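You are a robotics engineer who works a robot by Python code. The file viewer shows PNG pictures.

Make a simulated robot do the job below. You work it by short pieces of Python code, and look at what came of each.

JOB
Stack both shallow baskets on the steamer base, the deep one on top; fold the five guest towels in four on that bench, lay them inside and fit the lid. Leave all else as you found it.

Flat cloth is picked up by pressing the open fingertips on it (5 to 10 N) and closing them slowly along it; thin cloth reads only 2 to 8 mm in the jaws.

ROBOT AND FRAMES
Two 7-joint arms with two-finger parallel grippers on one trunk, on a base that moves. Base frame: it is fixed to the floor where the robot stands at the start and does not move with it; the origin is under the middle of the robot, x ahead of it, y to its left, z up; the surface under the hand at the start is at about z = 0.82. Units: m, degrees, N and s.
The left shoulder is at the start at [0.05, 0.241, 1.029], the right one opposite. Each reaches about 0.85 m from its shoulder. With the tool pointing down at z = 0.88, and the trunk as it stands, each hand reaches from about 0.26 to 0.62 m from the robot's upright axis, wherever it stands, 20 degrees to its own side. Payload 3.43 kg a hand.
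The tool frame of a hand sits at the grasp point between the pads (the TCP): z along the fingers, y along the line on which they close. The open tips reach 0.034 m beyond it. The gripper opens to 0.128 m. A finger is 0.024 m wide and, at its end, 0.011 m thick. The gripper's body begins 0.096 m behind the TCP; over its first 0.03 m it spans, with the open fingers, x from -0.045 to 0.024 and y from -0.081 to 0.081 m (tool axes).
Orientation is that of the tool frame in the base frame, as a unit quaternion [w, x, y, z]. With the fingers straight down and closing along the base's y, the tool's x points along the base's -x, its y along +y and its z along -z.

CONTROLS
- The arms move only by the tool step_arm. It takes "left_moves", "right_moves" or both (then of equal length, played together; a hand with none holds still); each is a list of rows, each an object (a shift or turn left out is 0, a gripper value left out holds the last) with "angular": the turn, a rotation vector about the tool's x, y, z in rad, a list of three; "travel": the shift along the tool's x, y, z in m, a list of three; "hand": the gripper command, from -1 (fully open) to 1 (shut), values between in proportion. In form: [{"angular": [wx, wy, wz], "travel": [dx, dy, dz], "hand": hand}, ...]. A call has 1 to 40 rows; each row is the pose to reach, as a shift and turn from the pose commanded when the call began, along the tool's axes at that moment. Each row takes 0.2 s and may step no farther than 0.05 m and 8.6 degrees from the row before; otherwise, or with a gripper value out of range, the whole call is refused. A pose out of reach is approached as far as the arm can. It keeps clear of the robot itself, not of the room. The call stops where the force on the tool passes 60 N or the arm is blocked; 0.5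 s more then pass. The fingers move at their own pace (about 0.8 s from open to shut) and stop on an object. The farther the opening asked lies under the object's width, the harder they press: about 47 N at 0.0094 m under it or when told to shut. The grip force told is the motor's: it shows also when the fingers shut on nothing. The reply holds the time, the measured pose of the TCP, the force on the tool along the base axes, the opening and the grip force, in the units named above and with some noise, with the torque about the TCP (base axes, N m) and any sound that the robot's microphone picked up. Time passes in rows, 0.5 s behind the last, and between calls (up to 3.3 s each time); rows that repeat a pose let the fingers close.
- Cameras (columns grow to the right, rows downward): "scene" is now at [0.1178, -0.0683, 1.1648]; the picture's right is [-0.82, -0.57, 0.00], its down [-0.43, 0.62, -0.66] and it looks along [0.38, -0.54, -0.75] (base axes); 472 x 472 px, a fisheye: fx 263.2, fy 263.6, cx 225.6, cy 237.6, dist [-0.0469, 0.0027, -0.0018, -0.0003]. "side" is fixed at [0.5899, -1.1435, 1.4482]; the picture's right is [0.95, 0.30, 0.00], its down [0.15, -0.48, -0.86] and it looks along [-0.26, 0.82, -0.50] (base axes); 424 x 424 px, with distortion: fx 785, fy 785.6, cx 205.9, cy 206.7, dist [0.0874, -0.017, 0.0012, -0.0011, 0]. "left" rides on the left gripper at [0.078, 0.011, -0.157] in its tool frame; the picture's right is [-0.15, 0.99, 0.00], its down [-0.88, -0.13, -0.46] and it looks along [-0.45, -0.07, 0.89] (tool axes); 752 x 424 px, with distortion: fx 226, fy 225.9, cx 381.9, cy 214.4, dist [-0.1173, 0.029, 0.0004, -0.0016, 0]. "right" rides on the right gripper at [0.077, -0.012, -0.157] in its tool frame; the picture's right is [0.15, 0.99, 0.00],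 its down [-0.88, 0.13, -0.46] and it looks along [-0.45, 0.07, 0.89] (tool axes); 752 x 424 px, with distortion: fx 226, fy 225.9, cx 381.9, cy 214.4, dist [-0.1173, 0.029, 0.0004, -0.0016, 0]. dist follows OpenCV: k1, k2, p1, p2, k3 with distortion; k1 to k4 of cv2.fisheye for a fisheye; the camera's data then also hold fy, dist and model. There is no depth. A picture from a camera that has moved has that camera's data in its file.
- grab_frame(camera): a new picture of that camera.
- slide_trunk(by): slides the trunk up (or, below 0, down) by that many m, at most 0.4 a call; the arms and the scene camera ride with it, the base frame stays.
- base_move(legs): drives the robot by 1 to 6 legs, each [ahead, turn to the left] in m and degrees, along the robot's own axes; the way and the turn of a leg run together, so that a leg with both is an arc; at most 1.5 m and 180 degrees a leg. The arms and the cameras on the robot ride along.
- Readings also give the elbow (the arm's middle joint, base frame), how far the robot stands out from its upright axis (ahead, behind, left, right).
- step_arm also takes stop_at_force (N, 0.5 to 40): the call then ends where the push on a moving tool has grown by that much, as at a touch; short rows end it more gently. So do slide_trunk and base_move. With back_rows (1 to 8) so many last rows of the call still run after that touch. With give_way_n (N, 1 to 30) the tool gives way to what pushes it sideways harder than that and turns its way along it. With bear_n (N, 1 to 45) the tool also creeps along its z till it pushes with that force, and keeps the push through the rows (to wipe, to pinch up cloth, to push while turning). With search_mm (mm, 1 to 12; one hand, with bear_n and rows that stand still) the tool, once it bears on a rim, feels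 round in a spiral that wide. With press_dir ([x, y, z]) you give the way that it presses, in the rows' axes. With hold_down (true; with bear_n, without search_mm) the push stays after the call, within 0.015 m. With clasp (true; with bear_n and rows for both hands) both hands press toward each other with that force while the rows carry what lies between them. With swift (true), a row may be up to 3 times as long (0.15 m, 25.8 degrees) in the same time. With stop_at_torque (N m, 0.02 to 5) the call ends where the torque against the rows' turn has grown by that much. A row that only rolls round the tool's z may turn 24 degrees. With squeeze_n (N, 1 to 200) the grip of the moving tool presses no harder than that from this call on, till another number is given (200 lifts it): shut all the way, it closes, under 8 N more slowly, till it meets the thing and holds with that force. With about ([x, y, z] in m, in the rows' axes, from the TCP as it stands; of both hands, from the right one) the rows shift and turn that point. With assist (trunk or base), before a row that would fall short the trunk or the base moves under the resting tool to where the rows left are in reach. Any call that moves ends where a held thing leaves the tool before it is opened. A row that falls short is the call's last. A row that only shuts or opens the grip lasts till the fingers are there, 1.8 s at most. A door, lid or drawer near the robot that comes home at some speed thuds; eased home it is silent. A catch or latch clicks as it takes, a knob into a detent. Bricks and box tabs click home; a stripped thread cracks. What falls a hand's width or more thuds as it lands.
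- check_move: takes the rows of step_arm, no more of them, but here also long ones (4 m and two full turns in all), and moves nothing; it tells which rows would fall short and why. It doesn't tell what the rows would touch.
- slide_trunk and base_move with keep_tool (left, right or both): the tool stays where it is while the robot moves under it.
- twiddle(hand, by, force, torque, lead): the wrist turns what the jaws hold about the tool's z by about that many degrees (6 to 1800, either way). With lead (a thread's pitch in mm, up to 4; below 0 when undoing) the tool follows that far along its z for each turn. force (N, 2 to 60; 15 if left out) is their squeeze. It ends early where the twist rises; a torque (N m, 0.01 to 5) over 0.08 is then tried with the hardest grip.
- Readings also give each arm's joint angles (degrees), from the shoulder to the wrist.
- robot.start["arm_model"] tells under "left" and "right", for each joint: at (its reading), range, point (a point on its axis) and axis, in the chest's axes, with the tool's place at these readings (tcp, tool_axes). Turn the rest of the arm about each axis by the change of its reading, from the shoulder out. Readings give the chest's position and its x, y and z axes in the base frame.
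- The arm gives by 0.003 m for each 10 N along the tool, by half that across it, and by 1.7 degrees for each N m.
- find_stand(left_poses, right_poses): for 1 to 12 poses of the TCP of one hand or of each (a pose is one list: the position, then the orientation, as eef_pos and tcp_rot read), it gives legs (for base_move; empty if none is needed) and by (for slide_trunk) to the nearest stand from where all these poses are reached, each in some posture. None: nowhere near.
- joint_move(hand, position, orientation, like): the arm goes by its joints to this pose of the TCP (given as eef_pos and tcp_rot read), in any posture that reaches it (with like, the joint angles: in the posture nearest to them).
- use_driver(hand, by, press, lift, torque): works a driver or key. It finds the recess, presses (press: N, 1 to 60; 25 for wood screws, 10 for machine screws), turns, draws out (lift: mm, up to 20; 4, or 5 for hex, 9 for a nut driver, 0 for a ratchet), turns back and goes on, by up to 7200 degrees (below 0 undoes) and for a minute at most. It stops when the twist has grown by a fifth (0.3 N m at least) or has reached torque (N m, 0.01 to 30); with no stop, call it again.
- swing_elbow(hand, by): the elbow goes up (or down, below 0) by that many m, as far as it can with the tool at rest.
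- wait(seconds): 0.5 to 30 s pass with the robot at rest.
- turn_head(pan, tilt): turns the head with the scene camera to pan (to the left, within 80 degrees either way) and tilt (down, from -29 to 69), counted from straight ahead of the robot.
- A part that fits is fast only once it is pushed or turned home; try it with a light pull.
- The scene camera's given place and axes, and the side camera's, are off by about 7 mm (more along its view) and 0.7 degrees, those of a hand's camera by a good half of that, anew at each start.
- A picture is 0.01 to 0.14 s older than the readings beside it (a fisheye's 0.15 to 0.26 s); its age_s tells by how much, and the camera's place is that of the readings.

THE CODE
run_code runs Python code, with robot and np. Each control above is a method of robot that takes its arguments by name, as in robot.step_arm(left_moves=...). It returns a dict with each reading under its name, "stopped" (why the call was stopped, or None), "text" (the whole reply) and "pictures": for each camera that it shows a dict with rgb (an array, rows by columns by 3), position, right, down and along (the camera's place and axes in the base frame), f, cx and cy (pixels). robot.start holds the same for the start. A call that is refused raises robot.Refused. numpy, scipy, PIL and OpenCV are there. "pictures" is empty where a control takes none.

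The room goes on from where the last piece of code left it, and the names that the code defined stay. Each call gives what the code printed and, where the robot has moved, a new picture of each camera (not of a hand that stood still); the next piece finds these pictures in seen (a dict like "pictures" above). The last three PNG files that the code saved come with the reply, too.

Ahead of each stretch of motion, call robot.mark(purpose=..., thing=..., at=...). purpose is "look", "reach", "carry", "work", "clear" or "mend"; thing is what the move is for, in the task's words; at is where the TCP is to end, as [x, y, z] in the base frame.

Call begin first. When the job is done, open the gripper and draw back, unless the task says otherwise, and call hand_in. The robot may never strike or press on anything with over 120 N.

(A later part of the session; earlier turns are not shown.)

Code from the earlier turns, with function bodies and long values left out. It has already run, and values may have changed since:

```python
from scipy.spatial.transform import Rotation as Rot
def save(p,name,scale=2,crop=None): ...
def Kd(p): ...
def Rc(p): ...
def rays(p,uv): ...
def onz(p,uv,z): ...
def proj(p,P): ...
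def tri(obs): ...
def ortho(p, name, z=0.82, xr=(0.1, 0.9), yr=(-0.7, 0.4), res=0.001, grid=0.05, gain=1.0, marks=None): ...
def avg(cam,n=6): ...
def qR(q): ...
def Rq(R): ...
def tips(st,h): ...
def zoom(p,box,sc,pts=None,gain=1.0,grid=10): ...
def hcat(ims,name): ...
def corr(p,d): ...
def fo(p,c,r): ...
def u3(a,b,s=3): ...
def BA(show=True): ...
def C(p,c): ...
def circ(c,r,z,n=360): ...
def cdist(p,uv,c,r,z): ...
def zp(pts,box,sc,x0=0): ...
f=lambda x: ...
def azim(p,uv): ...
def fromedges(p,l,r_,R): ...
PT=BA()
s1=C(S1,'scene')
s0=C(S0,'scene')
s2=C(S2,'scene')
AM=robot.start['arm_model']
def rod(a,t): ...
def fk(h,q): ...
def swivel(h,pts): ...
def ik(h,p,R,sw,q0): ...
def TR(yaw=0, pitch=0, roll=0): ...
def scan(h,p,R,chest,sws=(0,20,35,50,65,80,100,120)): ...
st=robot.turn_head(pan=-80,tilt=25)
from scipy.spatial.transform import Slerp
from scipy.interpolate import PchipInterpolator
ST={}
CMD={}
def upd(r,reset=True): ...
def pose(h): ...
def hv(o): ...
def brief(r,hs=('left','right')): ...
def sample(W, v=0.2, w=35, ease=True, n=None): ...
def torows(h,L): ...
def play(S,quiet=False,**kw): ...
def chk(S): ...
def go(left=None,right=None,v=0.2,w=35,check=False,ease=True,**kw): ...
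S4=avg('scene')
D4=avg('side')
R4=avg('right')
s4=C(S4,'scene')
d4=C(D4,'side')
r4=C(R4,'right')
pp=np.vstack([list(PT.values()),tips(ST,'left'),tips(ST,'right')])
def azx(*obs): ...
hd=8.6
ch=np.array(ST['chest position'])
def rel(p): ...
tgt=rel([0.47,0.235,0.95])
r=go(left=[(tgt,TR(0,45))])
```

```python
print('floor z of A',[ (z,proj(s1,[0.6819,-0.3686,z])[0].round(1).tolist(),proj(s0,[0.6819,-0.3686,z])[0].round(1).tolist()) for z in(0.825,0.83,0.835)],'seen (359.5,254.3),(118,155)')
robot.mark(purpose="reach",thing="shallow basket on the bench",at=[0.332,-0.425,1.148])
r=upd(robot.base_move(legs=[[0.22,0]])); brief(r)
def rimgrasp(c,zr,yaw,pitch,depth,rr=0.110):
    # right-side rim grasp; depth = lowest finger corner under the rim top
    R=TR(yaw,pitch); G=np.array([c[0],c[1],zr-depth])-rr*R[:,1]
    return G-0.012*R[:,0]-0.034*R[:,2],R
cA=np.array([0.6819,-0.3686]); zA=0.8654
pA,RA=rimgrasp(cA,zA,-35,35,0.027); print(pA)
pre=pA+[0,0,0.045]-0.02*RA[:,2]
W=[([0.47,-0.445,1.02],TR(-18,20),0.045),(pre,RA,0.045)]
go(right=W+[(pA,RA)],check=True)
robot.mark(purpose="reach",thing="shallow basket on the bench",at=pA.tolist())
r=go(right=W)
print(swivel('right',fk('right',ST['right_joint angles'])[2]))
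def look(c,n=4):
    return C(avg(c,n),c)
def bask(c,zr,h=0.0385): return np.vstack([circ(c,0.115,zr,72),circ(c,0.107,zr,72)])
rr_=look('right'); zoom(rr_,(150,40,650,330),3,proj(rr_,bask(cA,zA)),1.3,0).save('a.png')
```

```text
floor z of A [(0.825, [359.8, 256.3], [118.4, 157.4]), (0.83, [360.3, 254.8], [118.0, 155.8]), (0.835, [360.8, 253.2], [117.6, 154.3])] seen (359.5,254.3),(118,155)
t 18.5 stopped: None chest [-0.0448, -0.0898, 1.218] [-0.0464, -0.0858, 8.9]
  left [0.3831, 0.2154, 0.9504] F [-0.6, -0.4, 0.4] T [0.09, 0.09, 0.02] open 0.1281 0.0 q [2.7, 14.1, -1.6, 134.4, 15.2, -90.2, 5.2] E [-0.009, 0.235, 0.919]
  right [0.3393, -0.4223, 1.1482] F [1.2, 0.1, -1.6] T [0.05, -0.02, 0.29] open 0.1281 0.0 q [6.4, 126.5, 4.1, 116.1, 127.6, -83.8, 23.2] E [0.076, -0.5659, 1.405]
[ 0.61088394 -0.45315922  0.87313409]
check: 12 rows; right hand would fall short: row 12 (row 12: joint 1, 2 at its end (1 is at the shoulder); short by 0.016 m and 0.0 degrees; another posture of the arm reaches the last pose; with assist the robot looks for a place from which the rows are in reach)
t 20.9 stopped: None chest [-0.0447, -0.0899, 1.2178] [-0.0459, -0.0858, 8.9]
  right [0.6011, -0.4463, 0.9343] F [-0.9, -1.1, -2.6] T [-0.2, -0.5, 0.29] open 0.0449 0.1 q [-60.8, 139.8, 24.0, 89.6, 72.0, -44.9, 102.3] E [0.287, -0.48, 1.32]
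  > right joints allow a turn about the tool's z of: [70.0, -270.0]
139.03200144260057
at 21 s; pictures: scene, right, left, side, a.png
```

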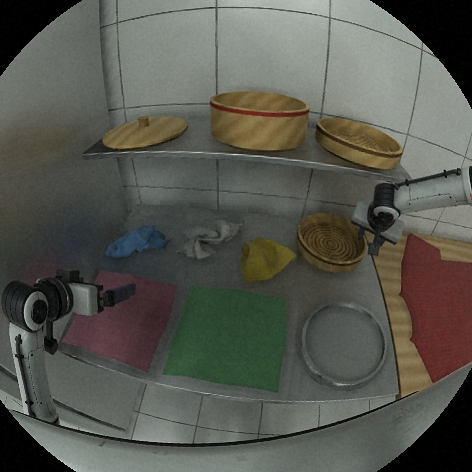

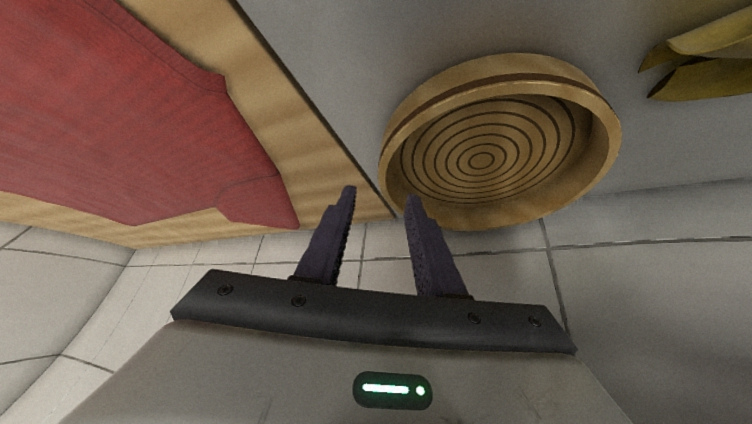

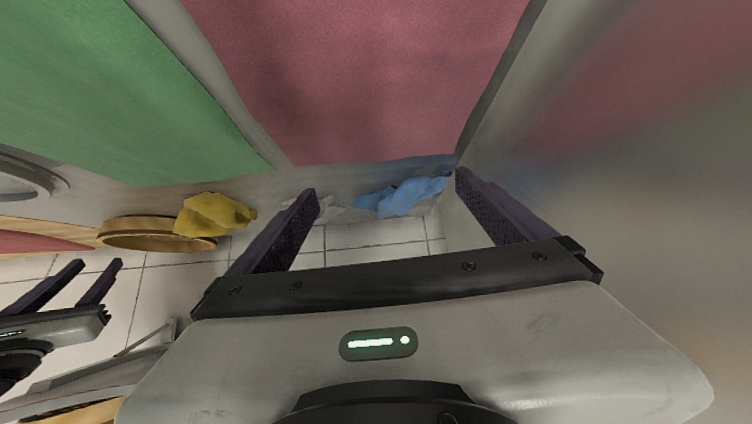

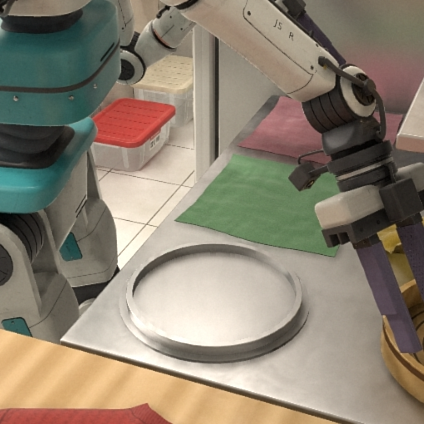

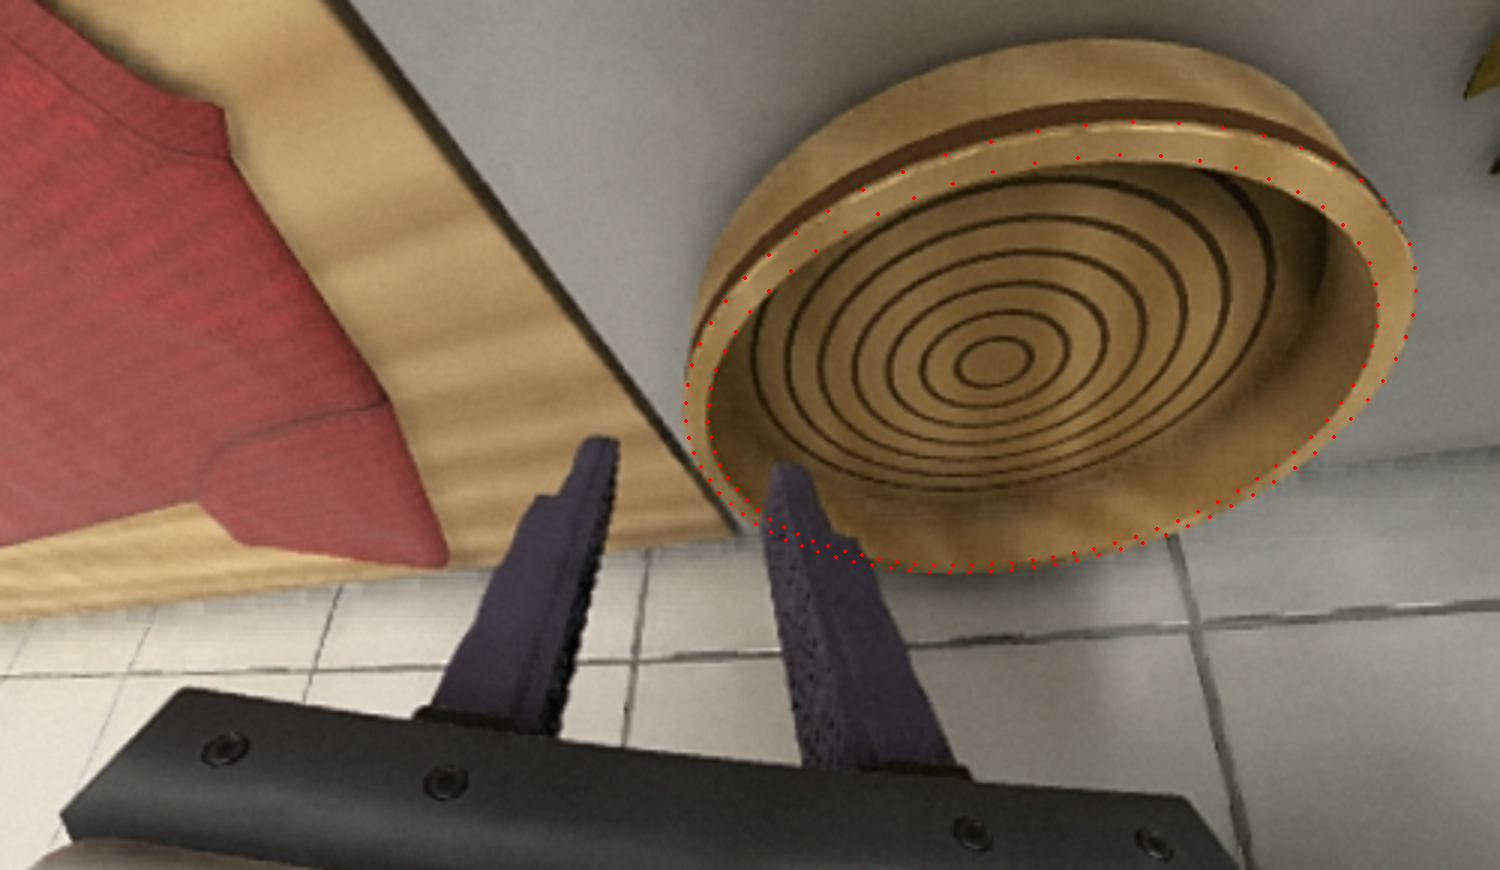

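```python
def chest():
    return np.array(ST['chest position']),np.array(ST['chest axes']).T
def scanw(h,p,R,sws=(0,30,50,70,90,110),base=None):
    c,A=chest() if base is None else base; out=[]; q0=np.array(ST[h+'_joint angles'],float); rg=np.array(AM[h]['range'])
    for sw in sws:
        best=None
        for qq in (q0,np.array([10,30,0,100,0,-80,0.]),np.array([10,90,0,100,100,-80,0.]),np.array([10,90,0,100,-100,-80,0.])):
            q,e,mg=ik(h,A.T@(np.array(p)-c),A.T@R,sw,qq); q=(q+180)%360-180; mg=np.minimum(q-rg[:,0],rg[:,1]-q).min()
            if e<2e-3 and (best is None or mg>best[1]): best=(q,mg)
            if best is not None and best[1]>0: break
        if best is None: out.append('%d:--'%sw); continue
        q0=best[0]; E=A@fk(h,q0)[2][3]+c
        out.append('%d:m%d q%s E(%.2f,%.2f,%.2f)'%(sw,best[1],q0.round().astype(int).tolist(),*E))
    print(h,np.round(p,3)); print('   '+'\n   '.join(out))
cS=np.array([0.3473,-0.3431]); zS=0.8335
scanw('right',pA,RA,(50,70,90,110))
for yaw in(20,40): scanw('right',*rimgrasp(cS,zS+0.0385,yaw,35,0.027),(50,70,90,110))
cB=np.array([0.6945,-0.3683]); zB=1.1948
scanw('right',*rimgrasp(cB,zB+0.04,-20,35,0.027),(30,50,70,90))
```

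```text
right [ 0.611 -0.453  0.873]
   50:m33 q[35, 39, -28, 82, 18, -82, 59] E(0.22,-0.49,1.03)
   70:m38 q[47, 49, -51, 82, 30, -76, 71] E(0.24,-0.52,1.08)
   90:m46 q[66, 55, -82, 82, 42, -68, 83] E(0.25,-0.53,1.14)
   110:m32 q[87, 53, -115, 82, 52, -59, 93] E(0.28,-0.52,1.20)
right [ 0.376 -0.45   0.88 ]
   50:m16 q[-29, 34, 33, 127, 53, -74, -13] E(-0.04,-0.52,0.99)
   70:m16 q[-42, 49, 32, 127, 57, -59, -2] E(-0.04,-0.58,1.06)
   90:m5 q[-60, 64, 38, 127, 58, -44, 11] E(-0.02,-0.62,1.14)
   110:m16 q[80, 105, -114, 127, 52, -29, 28] E(0.02,-0.63,1.22)
right [ 0.411 -0.434  0.88 ]
   50:m29 q[-19, 41, 27, 115, 66, -78, -33] E(0.02,-0.54,1.00)
   70:m29 q[-30, 56, 24, 115, 75, -62, -27] E(0.01,-0.59,1.06)
   90:m19 q[-46, 71, 28, 115, 83, -45, -23] E(0.03,-0.62,1.14)
   110:m29 q[72, 97, -103, 115, 92, -28, -21] E(0.07,-0.63,1.22)
right [ 0.648 -0.468  1.243]
   30:m5 q[85, 36, -24, 65, 26, -109, 22] E(0.32,-0.45,1.21)
   50:m12 q[93, 44, -47, 65, 46, -103, 31] E(0.30,-0.49,1.24)
   70:m21 q[106, 50, -73, 65, 63, -94, 37] E(0.28,-0.51,1.28)
   90:m31 q[122, 50, -103, 65, 80, -84, 41] E(0.26,-0.52,1.33)
at 21 s; pictures: none, as the robot has not moved
```

```python
robot.mark(purpose="reach",thing="shallow basket on the bench",at=pA.tolist())
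r=upd(robot.slide_trunk(by=-0.04)); brief(r)
c=go(right=[(pA,RA,0.045)],v=0.08,check=True)
if 'every row' in c['text']:
    S=sample({'right':[(pA,RA,0.045)]},0.08); S['right']+=[(pA,RA,0.0)]*1
    r=play(S)
rr_=look('right'); zoom(rr_,(150,40,700,330),2.7,proj(rr_,bask(cA,zA)),1.3,0).save('a.png')
```

```text
t 22.0 stopped: None chest [-0.0446, -0.0898, 1.1784] [-0.0459, -0.0858, 8.9]
  left [0.3835, 0.2156, 0.9109] F [1.5, 0.8, 1.0] T [-0.09, 0.35, -0.13] open 0.1281 0.1 q [2.7, 14.1, -1.6, 134.3, 15.2, -90.1, 5.1] E [-0.008, 0.235, 0.879]
  right [0.6016, -0.4461, 0.8947] F [-0.3, -1.9, -1.9] T [0.07, -0.41, 0.5] open 0.0449 0.0 q [-60.8, 139.8, 24.0, 89.6, 71.7, -44.7, 102.5] E [0.287, -0.4799, 1.281]
check: 3 rows; every row is in reach
t 23.9 stopped: None chest [-0.0446, -0.0898, 1.1784] [-0.0459, -0.0858, 8.9]
  right [0.611, -0.453, 0.8727] F [-1.9, -0.6, -1.0] T [-0.08, -0.3, 0.48] open 0.0099 46.9 q [-65.3, 140.9, 24.4, 85.3, 71.1, -42.6, 102.5] E [0.297, -0.473, 1.265]
  > right joints allow a turn about the tool's z of: [70.0, -270.0]
at 24 s; pictures: scene, right, left, side, a.png
```

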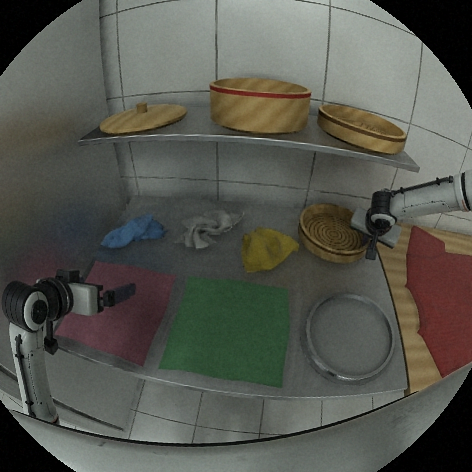

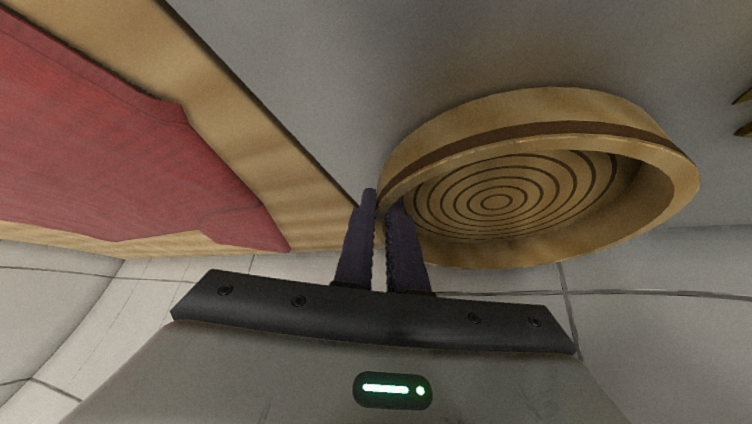

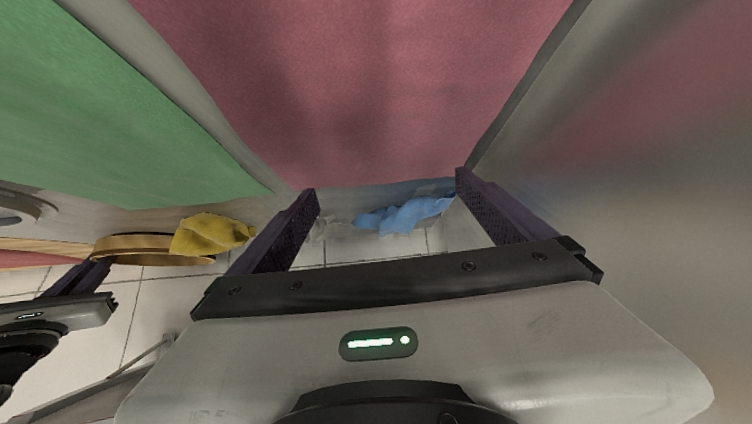

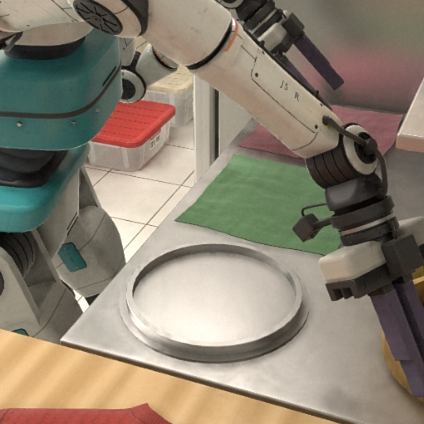

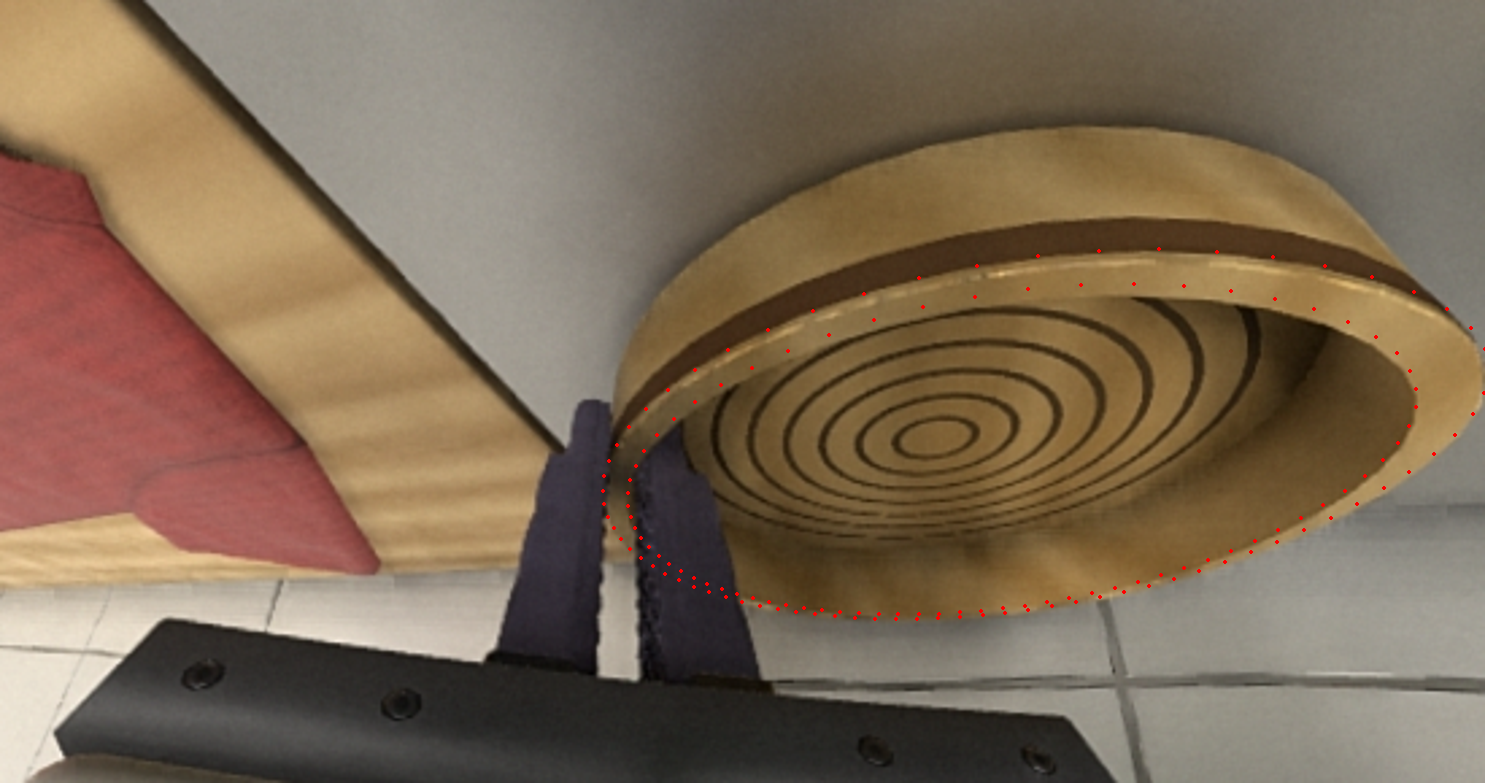

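```python
def held(c,zr,yaw,pitch=35,depth=0.027): return rimgrasp(c,zr,yaw,pitch,depth)
yP=25
W=[held(cA+[-0.01,0],zA+0.03,-35),held(cA*0.65+cS*0.35,zA+0.05,-17),held(cA*0.3+cS*0.7,zA+0.05,5),held(cS,zS+0.0385+0.026,yP)]
c=go(right=W,v=0.16,w=30,check=True)
if 'every row' in c['text']:
    robot.mark(purpose="carry",thing="shallow basket to the steamer base",at=held(cS,zS+0.0385,yP)[0].tolist())
    r=go(right=W,v=0.16,w=30)
    rr_=look('right'); dd=look('side'); ss=look('scene')
    zr=zS+0.0385+0.026
    zoom(rr_,(150,20,720,330),2.6,proj(rr_,np.vstack([bask(cS,zr),circ(cS,.115,zS,72)])),1.3,0).save('a.png')
    zoom(dd,(100,180,330,380),6,proj(dd,np.vstack([circ(cS,.115,zr,72),circ(cS,.115,zr-.0385,72),circ(cS,.115,zS,72)]))).save('b.png')
```

```text
check: 12 rows; every row is in reach
t 27.0 stopped: None chest [-0.0445, -0.0899, 1.1776] [-0.0459, -0.0858, 8.9]
  right [0.3854, -0.4474, 0.9055] F [-0.4, -2.2, -4.6] T [0.06, -0.66, 0.29] open 0.0099 47.3 q [-0.2, 123.4, -43.5, 129.0, 44.2, -4.2, 56.6] E [0.096, -0.582, 1.337]
  > right joints allow a turn about the tool's z of: [160.0, -360.0]
at 27 s; pictures: scene, right, side, a.png, b.png
```

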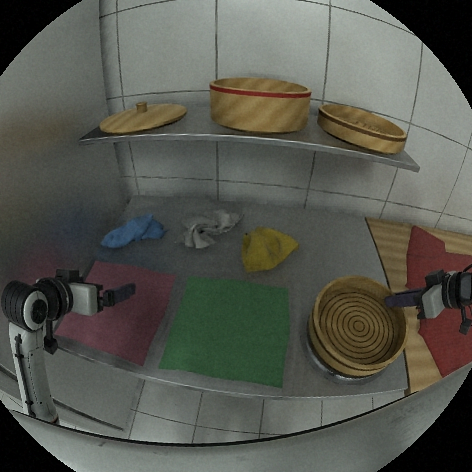

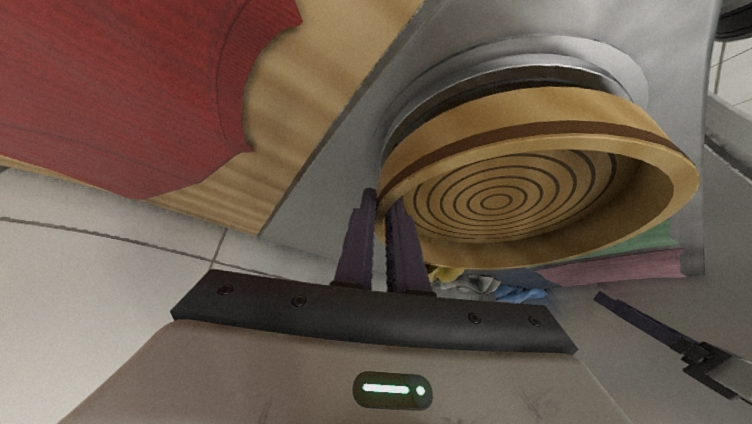

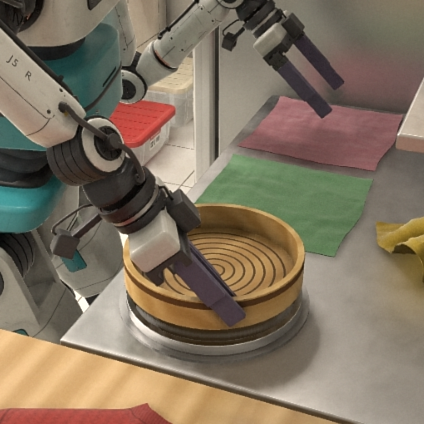

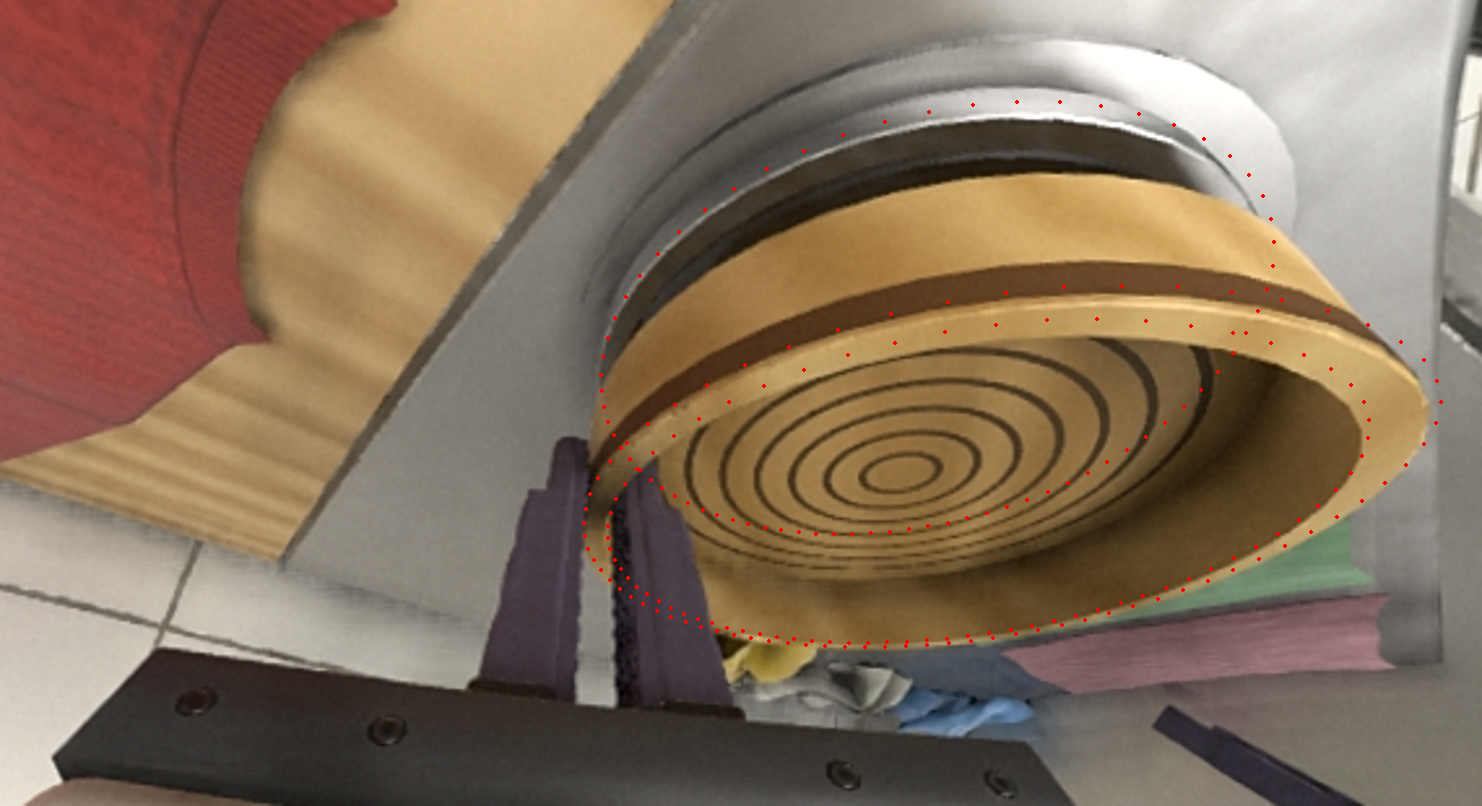

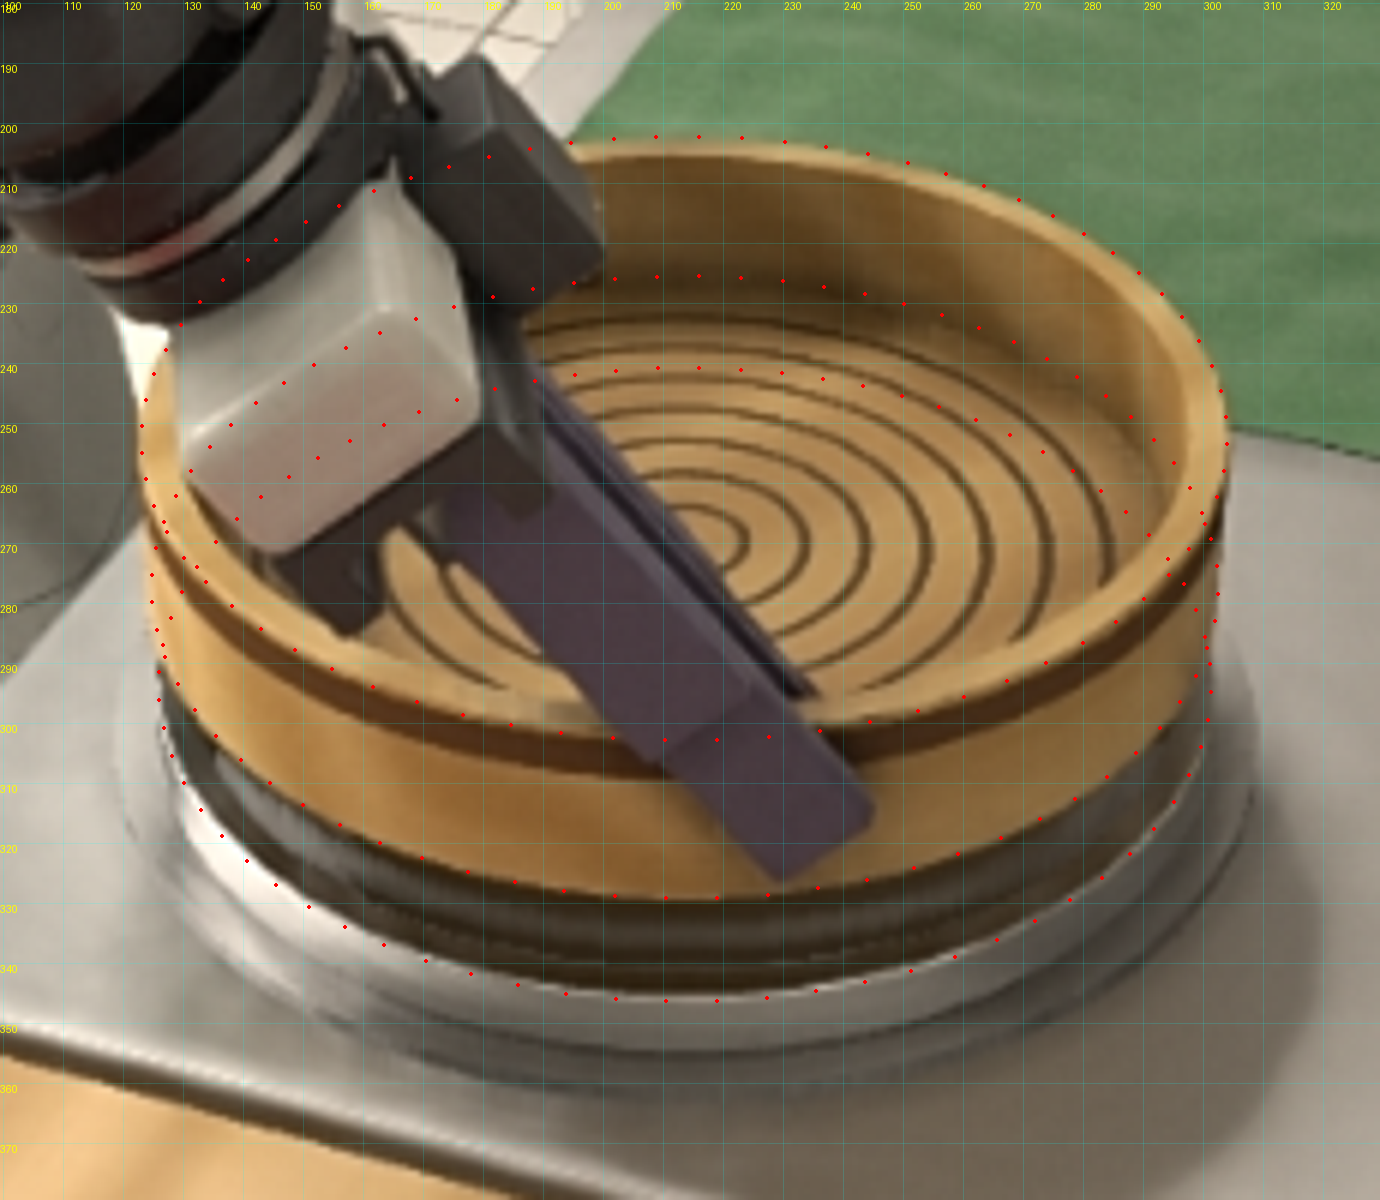

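```python
cS=np.array([0.3482,-0.3427])
tg=held(cS,zS+0.0385-0.004,yP)
robot.mark(purpose="carry",thing="shallow basket onto the steamer base",at=tg[0].tolist())
r=go(right=[held(cS,zS+0.0385+0.016,yP),tg],v=0.025,ease=False,stop_at_force=7)
dd=look('side'); rr_=look('right'); zr=ST['right_eef_pos'][2]-(tg[0][2]-(zS+0.0385-0.004)); print('rim z',zr)
zoom(dd,(100,200,330,380),6).save('b.png')
```

```text
t 29.0 stopped: stopped in row 7 (right hand): the force on the tool changed by as much as was asked; the commanded pose now lies on the row's line, as far along as the tool got chest [-0.0445, -0.0899, 1.1775] [-0.0459, -0.0858, 8.9]
  right [0.3867, -0.447, 0.8822] F [-0.1, -1.4, -4.6] T [0.14, -0.58, 0.19] open 0.0099 46.8 q [-0.1, 117.5, -44.2, 127.2, 42.0, -7.3, 55.2] E [0.097, -0.597, 1.308]
  > right joints allow a turn about the tool's z of: [150.0, -360.0]
  > stopped in row 7 (right hand): the force on the tool changed by as much as was asked; the commanded pose now lies on the row's line, as far along as the tool got
rim z 0.8744659132579616
at 29 s; pictures: scene, right, side, b.png
```

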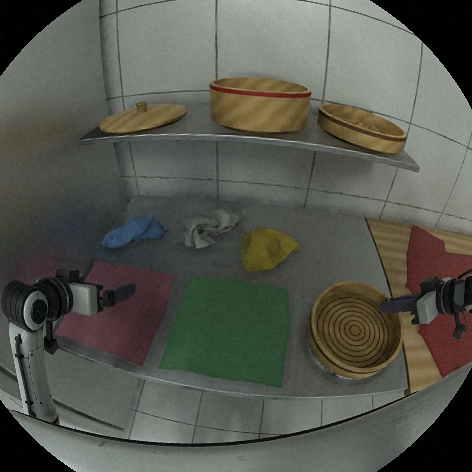

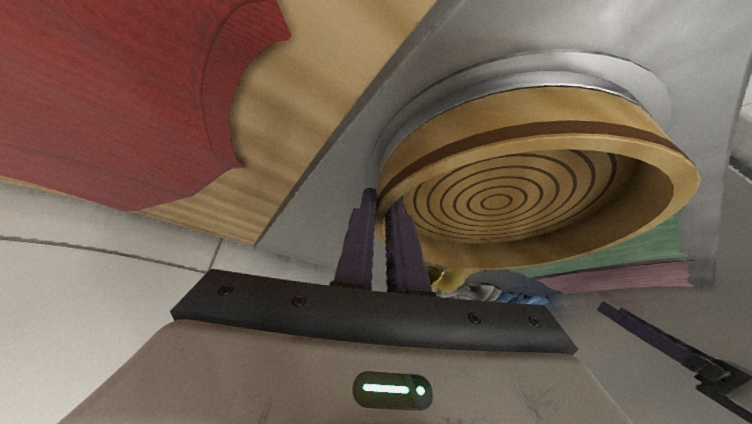

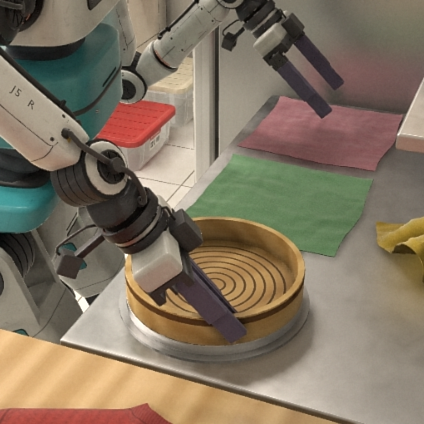

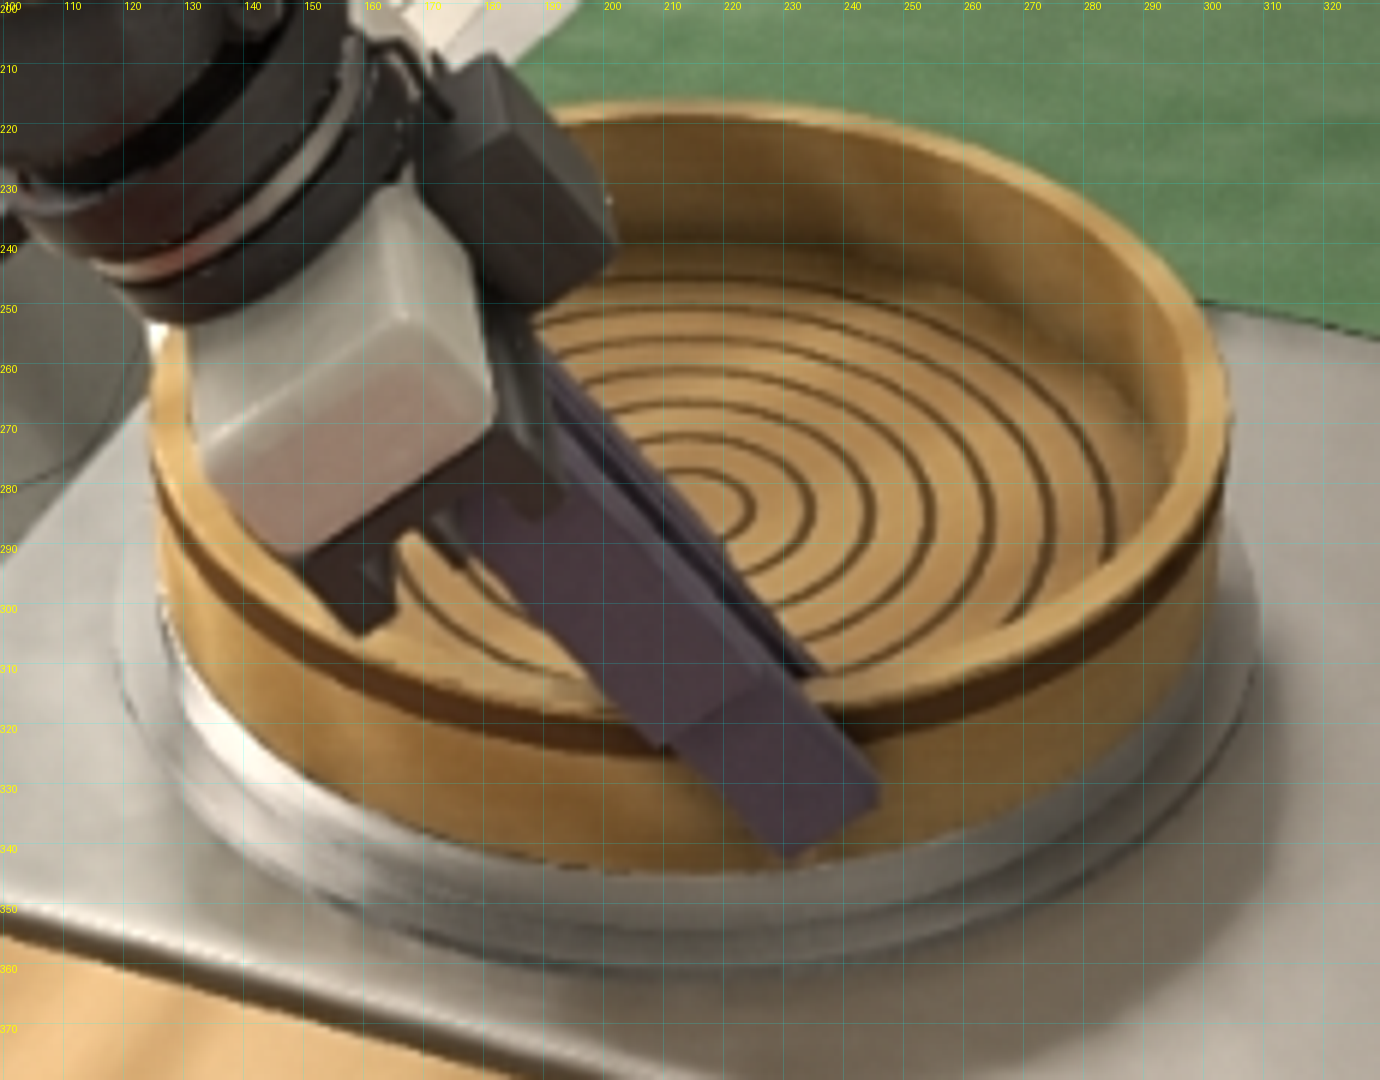

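```python
p,R=CMD['right']; zS1=0.8745
robot.mark(purpose="clear",thing="shallow basket on the steamer base",at=(p+[0.01,0,0.10]).tolist())
S={'right':[(p,R,0.045)]}; S['right']+=sample({'right':[(p+[0,0,0.04],R,0.045),(p+[0.01,0,0.10],R)]},0.15)['right']
r=play(S)
def ikw(h,p,R,sw,q0=(40,50,0,100,60,-80,0.)):
    c,A=chest(); q,e,m=ik(h,A.T@(np.array(p)-c),A.T@R,sw,np.array(q0,float)); return q,e,m
def fkw(h,q):
    c,A=chest(); p,R,pts,_=fk(h,q); return A@p+c,A@R,pts@A.T+c
pS=np.array([0.50,-0.47,1.26]); RS=TR(-5,35)
scanw('right',pS,RS,(50,70,90))
q1,e,m=ikw('right',pS,RS,70,(90,60,-50,100,60,-100,20)); q0=np.array(ST['right_joint angles']); print(q1.round(),e,m)
for t in np.linspace(0,1,9):
    a,Ra,pts=fkw('right',q0+(q1-q0)*t); print((a+0.034*Ra[:,2]).round(3),Ra[:,2].round(2),pts[3].round(2))
dd=look('side'); zoom(dd,(100,200,330,380),5,proj(dd,circ(cS,.115,zS1,72))).save('b.png')
```

```text
t 31.1 stopped: None chest [-0.0445, -0.0898, 1.1776] [-0.0459, -0.0858, 8.9]
  right [0.3957, -0.4464, 0.9821] F [1.6, -2.1, -2.5] T [0.5, -0.16, 0.18] open 0.0451 0.0 q [-5.3, 146.3, -39.7, 129.7, 51.1, 12.4, 64.8] E [0.106, -0.496, 1.426]
  > right joints allow a turn about the tool's z of: [110.0, -350.0]
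right [ 0.5  -0.47  1.26]
   50:m0 q[99, 65, -45, 93, 72, -115, 31] E(0.22,-0.57,1.21)
   70:m14 q[134, 70, -92, 93, 87, -100, 34] E(0.17,-0.59,1.26)
   90:m2 q[168, 64, -137, 93, 100, -85, 33] E(0.13,-0.58,1.32)
[ 134.   70.  -92.   93.   87. -100.   34.] 3.3306690738754696e-15 14.867501044095235
[ 0.413 -0.438  0.954] [ 0.52  0.24 -0.82] [ 0.11 -0.5   1.43]
[ 0.462 -0.528  1.006] [ 0.72  0.05 -0.69] [ 0.04 -0.55  1.39]
[ 0.481 -0.595  1.031] [ 0.78 -0.11 -0.61] [ 0.   -0.59  1.34]
[ 0.494 -0.627  1.032] [ 0.77 -0.17 -0.61] [-0.   -0.61  1.27]
[ 0.515 -0.621  1.03 ] [ 0.74 -0.16 -0.65] [ 0.02 -0.63  1.22]
[ 0.54  -0.586  1.045] [ 0.71 -0.09 -0.7 ] [ 0.06 -0.63  1.19]
[ 0.556 -0.539  1.086] [ 0.66 -0.02 -0.75] [ 0.11 -0.62  1.19]
[ 0.551 -0.498  1.151] [ 0.61 -0.   -0.79] [ 0.15 -0.61  1.21]
[ 0.519 -0.472  1.232] [ 0.57 -0.05 -0.82] [ 0.17 -0.59  1.26]
at 31 s; pictures: scene, right, side, b.png
```

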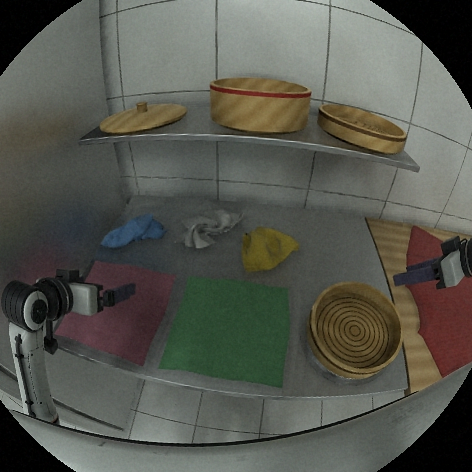

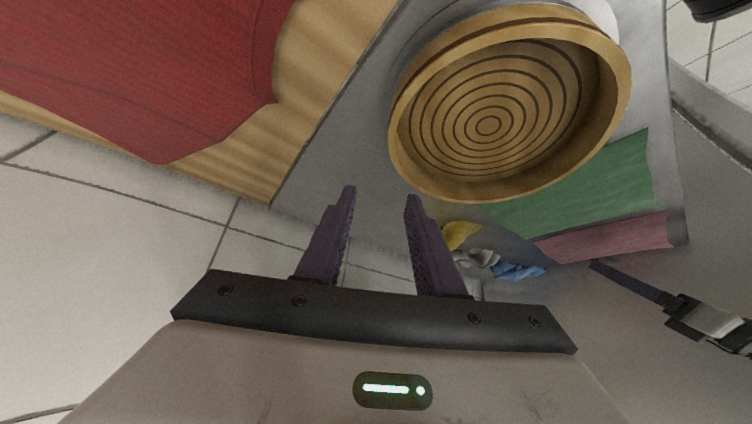

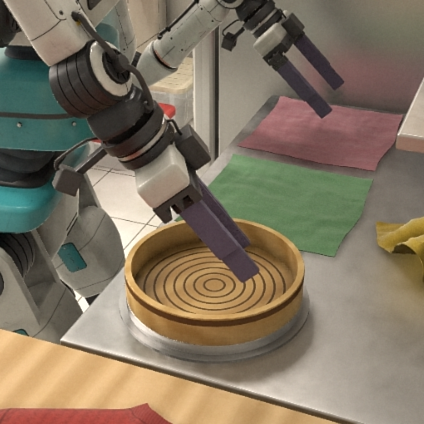

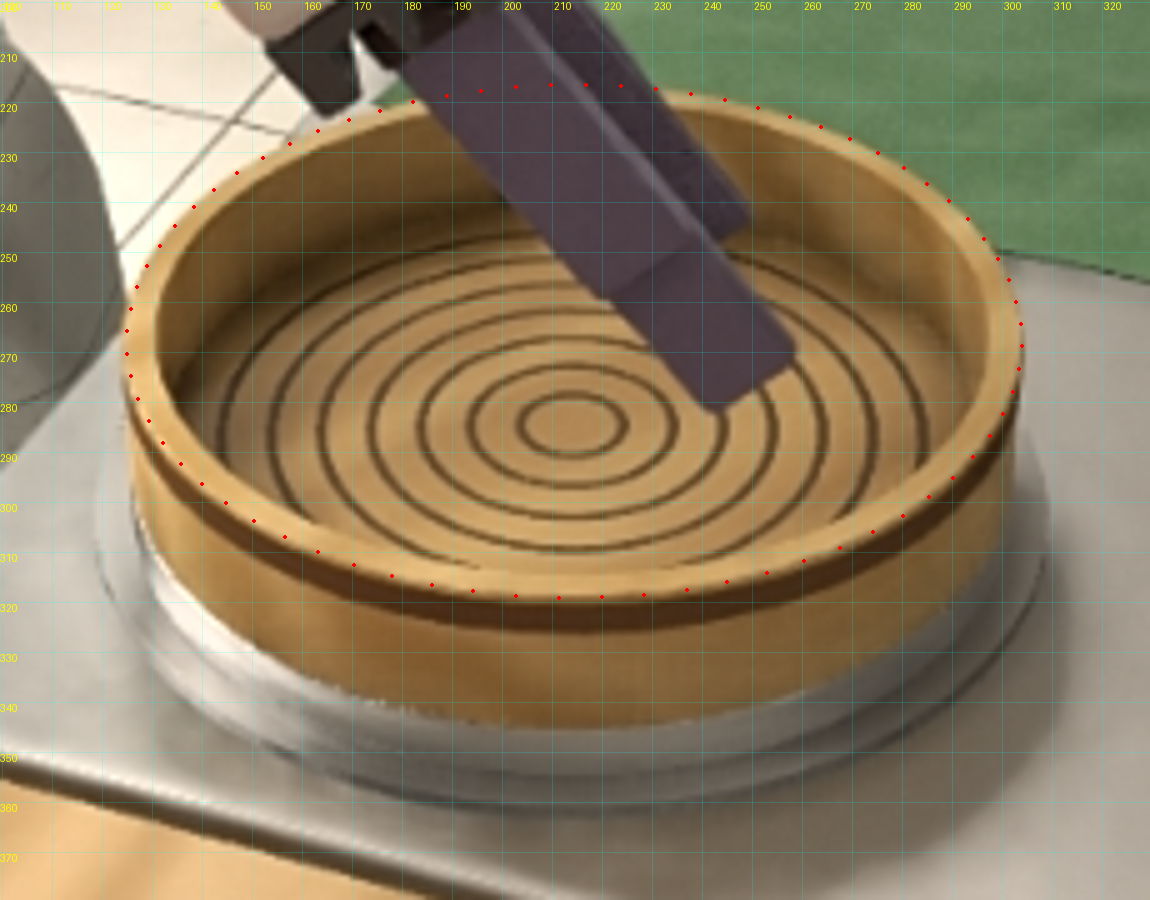

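```python
robot.mark(purpose="reach",thing="shallow basket on the shelf",at=[0.396,-0.446,1.03])
r=upd(robot.slide_trunk(by=0.048)); brief(r,('right',))
q0=np.array(ST['right_joint angles'])
for pS,RS,sw in(([0.47,-0.46,1.26],TR(-5,40),60),([0.46,-0.44,1.25],TR(0,35),65)):
    q1,e,m=ikw('right',pS,RS,sw,(90,60,-50,100,60,-100,20)); print(q1.round(),e,m)
    for t in np.linspace(0,1,9):
        a,Ra,pts=fkw('right',q0+(q1-q0)*t); print('  ',(a+0.034*Ra[:,2]).round(3),Ra[:,2].round(2),pts[3].round(2))
scanw('right',*rimgrasp(cB,zB+0.04,-20,35,0.027),(30,50,70,90))
ss=look('scene'); cD=np.array([0.716,-0.113]); zD=1.241
zoom(ss,(80,70,430,200),4.3,proj(ss,np.vstack([circ(cB,.115,zB,48),circ(cD,.115,zD,48)])),1.4,0).save('a.png')
```

```text
t 32.3 stopped: None chest [-0.0444, -0.0897, 1.2259] [-0.0445, -0.0906, 9.0]
  right [0.3959, -0.4461, 1.0298] F [0.8, -3.9, -1.3] T [0.73, -0.11, 0.49] open 0.0451 0.1 q [-4.4, 145.1, -39.6, 129.7, 47.1, 11.4, 68.1] E [0.103, -0.501, 1.471]
[  89.   78.  -44.  112.   78. -103.   40.] 5.551115123125783e-16 11.977903711237886
   [ 0.413 -0.438  1.002] [ 0.52  0.24 -0.82] [ 0.1  -0.5   1.47]
   [ 0.464 -0.485  1.042] [ 0.68  0.1  -0.72] [ 0.06 -0.54  1.44]
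   [ 0.494 -0.526  1.078] [ 0.77 -0.03 -0.64] [ 0.03 -0.58  1.4 ]
   [ 0.51  -0.554  1.104] [ 0.79 -0.13 -0.6 ] [ 0.02 -0.6   1.36]
   [ 0.519 -0.563  1.123] [ 0.78 -0.18 -0.6 ] [ 0.03 -0.62  1.31]
   [ 0.523 -0.554  1.142] [ 0.75 -0.18 -0.63] [ 0.05 -0.63  1.27]
   [ 0.522 -0.529  1.164] [ 0.72 -0.15 -0.68] [ 0.08 -0.63  1.24]
   [ 0.513 -0.496  1.195] [ 0.68 -0.09 -0.73] [ 0.12 -0.62  1.23]
   [ 0.492 -0.462  1.234] [ 0.64 -0.06 -0.77] [ 0.16 -0.61  1.24]
[ 106.   79.  -64.  111.   85. -101.   38.] 1.6653345369377348e-15 13.571947151337568
   [ 0.413 -0.438  1.002] [ 0.52  0.24 -0.82] [ 0.1  -0.5   1.47]
   [ 0.46  -0.497  1.045] [ 0.69  0.08 -0.72] [ 0.05 -0.54  1.44]
   [ 0.484 -0.545  1.075] [ 0.77 -0.05 -0.64] [ 0.02 -0.58  1.4 ]
   [ 0.495 -0.571  1.092] [ 0.78 -0.13 -0.62] [ 0.01 -0.6   1.35]
   [ 0.504 -0.572  1.101] [ 0.75 -0.15 -0.64] [ 0.02 -0.62  1.3 ]
   [ 0.511 -0.55   1.113] [ 0.72 -0.12 -0.69] [ 0.04 -0.63  1.26]
   [ 0.513 -0.514  1.137] [ 0.67 -0.06 -0.74] [ 0.08 -0.63  1.24]
   [ 0.504 -0.473  1.174] [ 0.62 -0.01 -0.78] [ 0.12 -0.62  1.24]
   [ 0.479 -0.44   1.222] [ 0.57  0.   -0.82] [ 0.16 -0.61  1.26]
right [ 0.648 -0.468  1.243]
   30:m6 q[83, 36, -24, 66, 26, -109, 22] E(0.32,-0.46,1.21)
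   50:m12 q[91, 45, -46, 66, 46, -102, 31] E(0.30,-0.49,1.24)
   70:m21 q[105, 50, -73, 66, 63, -93, 38] E(0.28,-0.51,1.29)
   90:m31 q[122, 51, -103, 66, 80, -83, 41] E(0.25,-0.52,1.33)
at 32 s; pictures: scene, right, left, side, a.png
```

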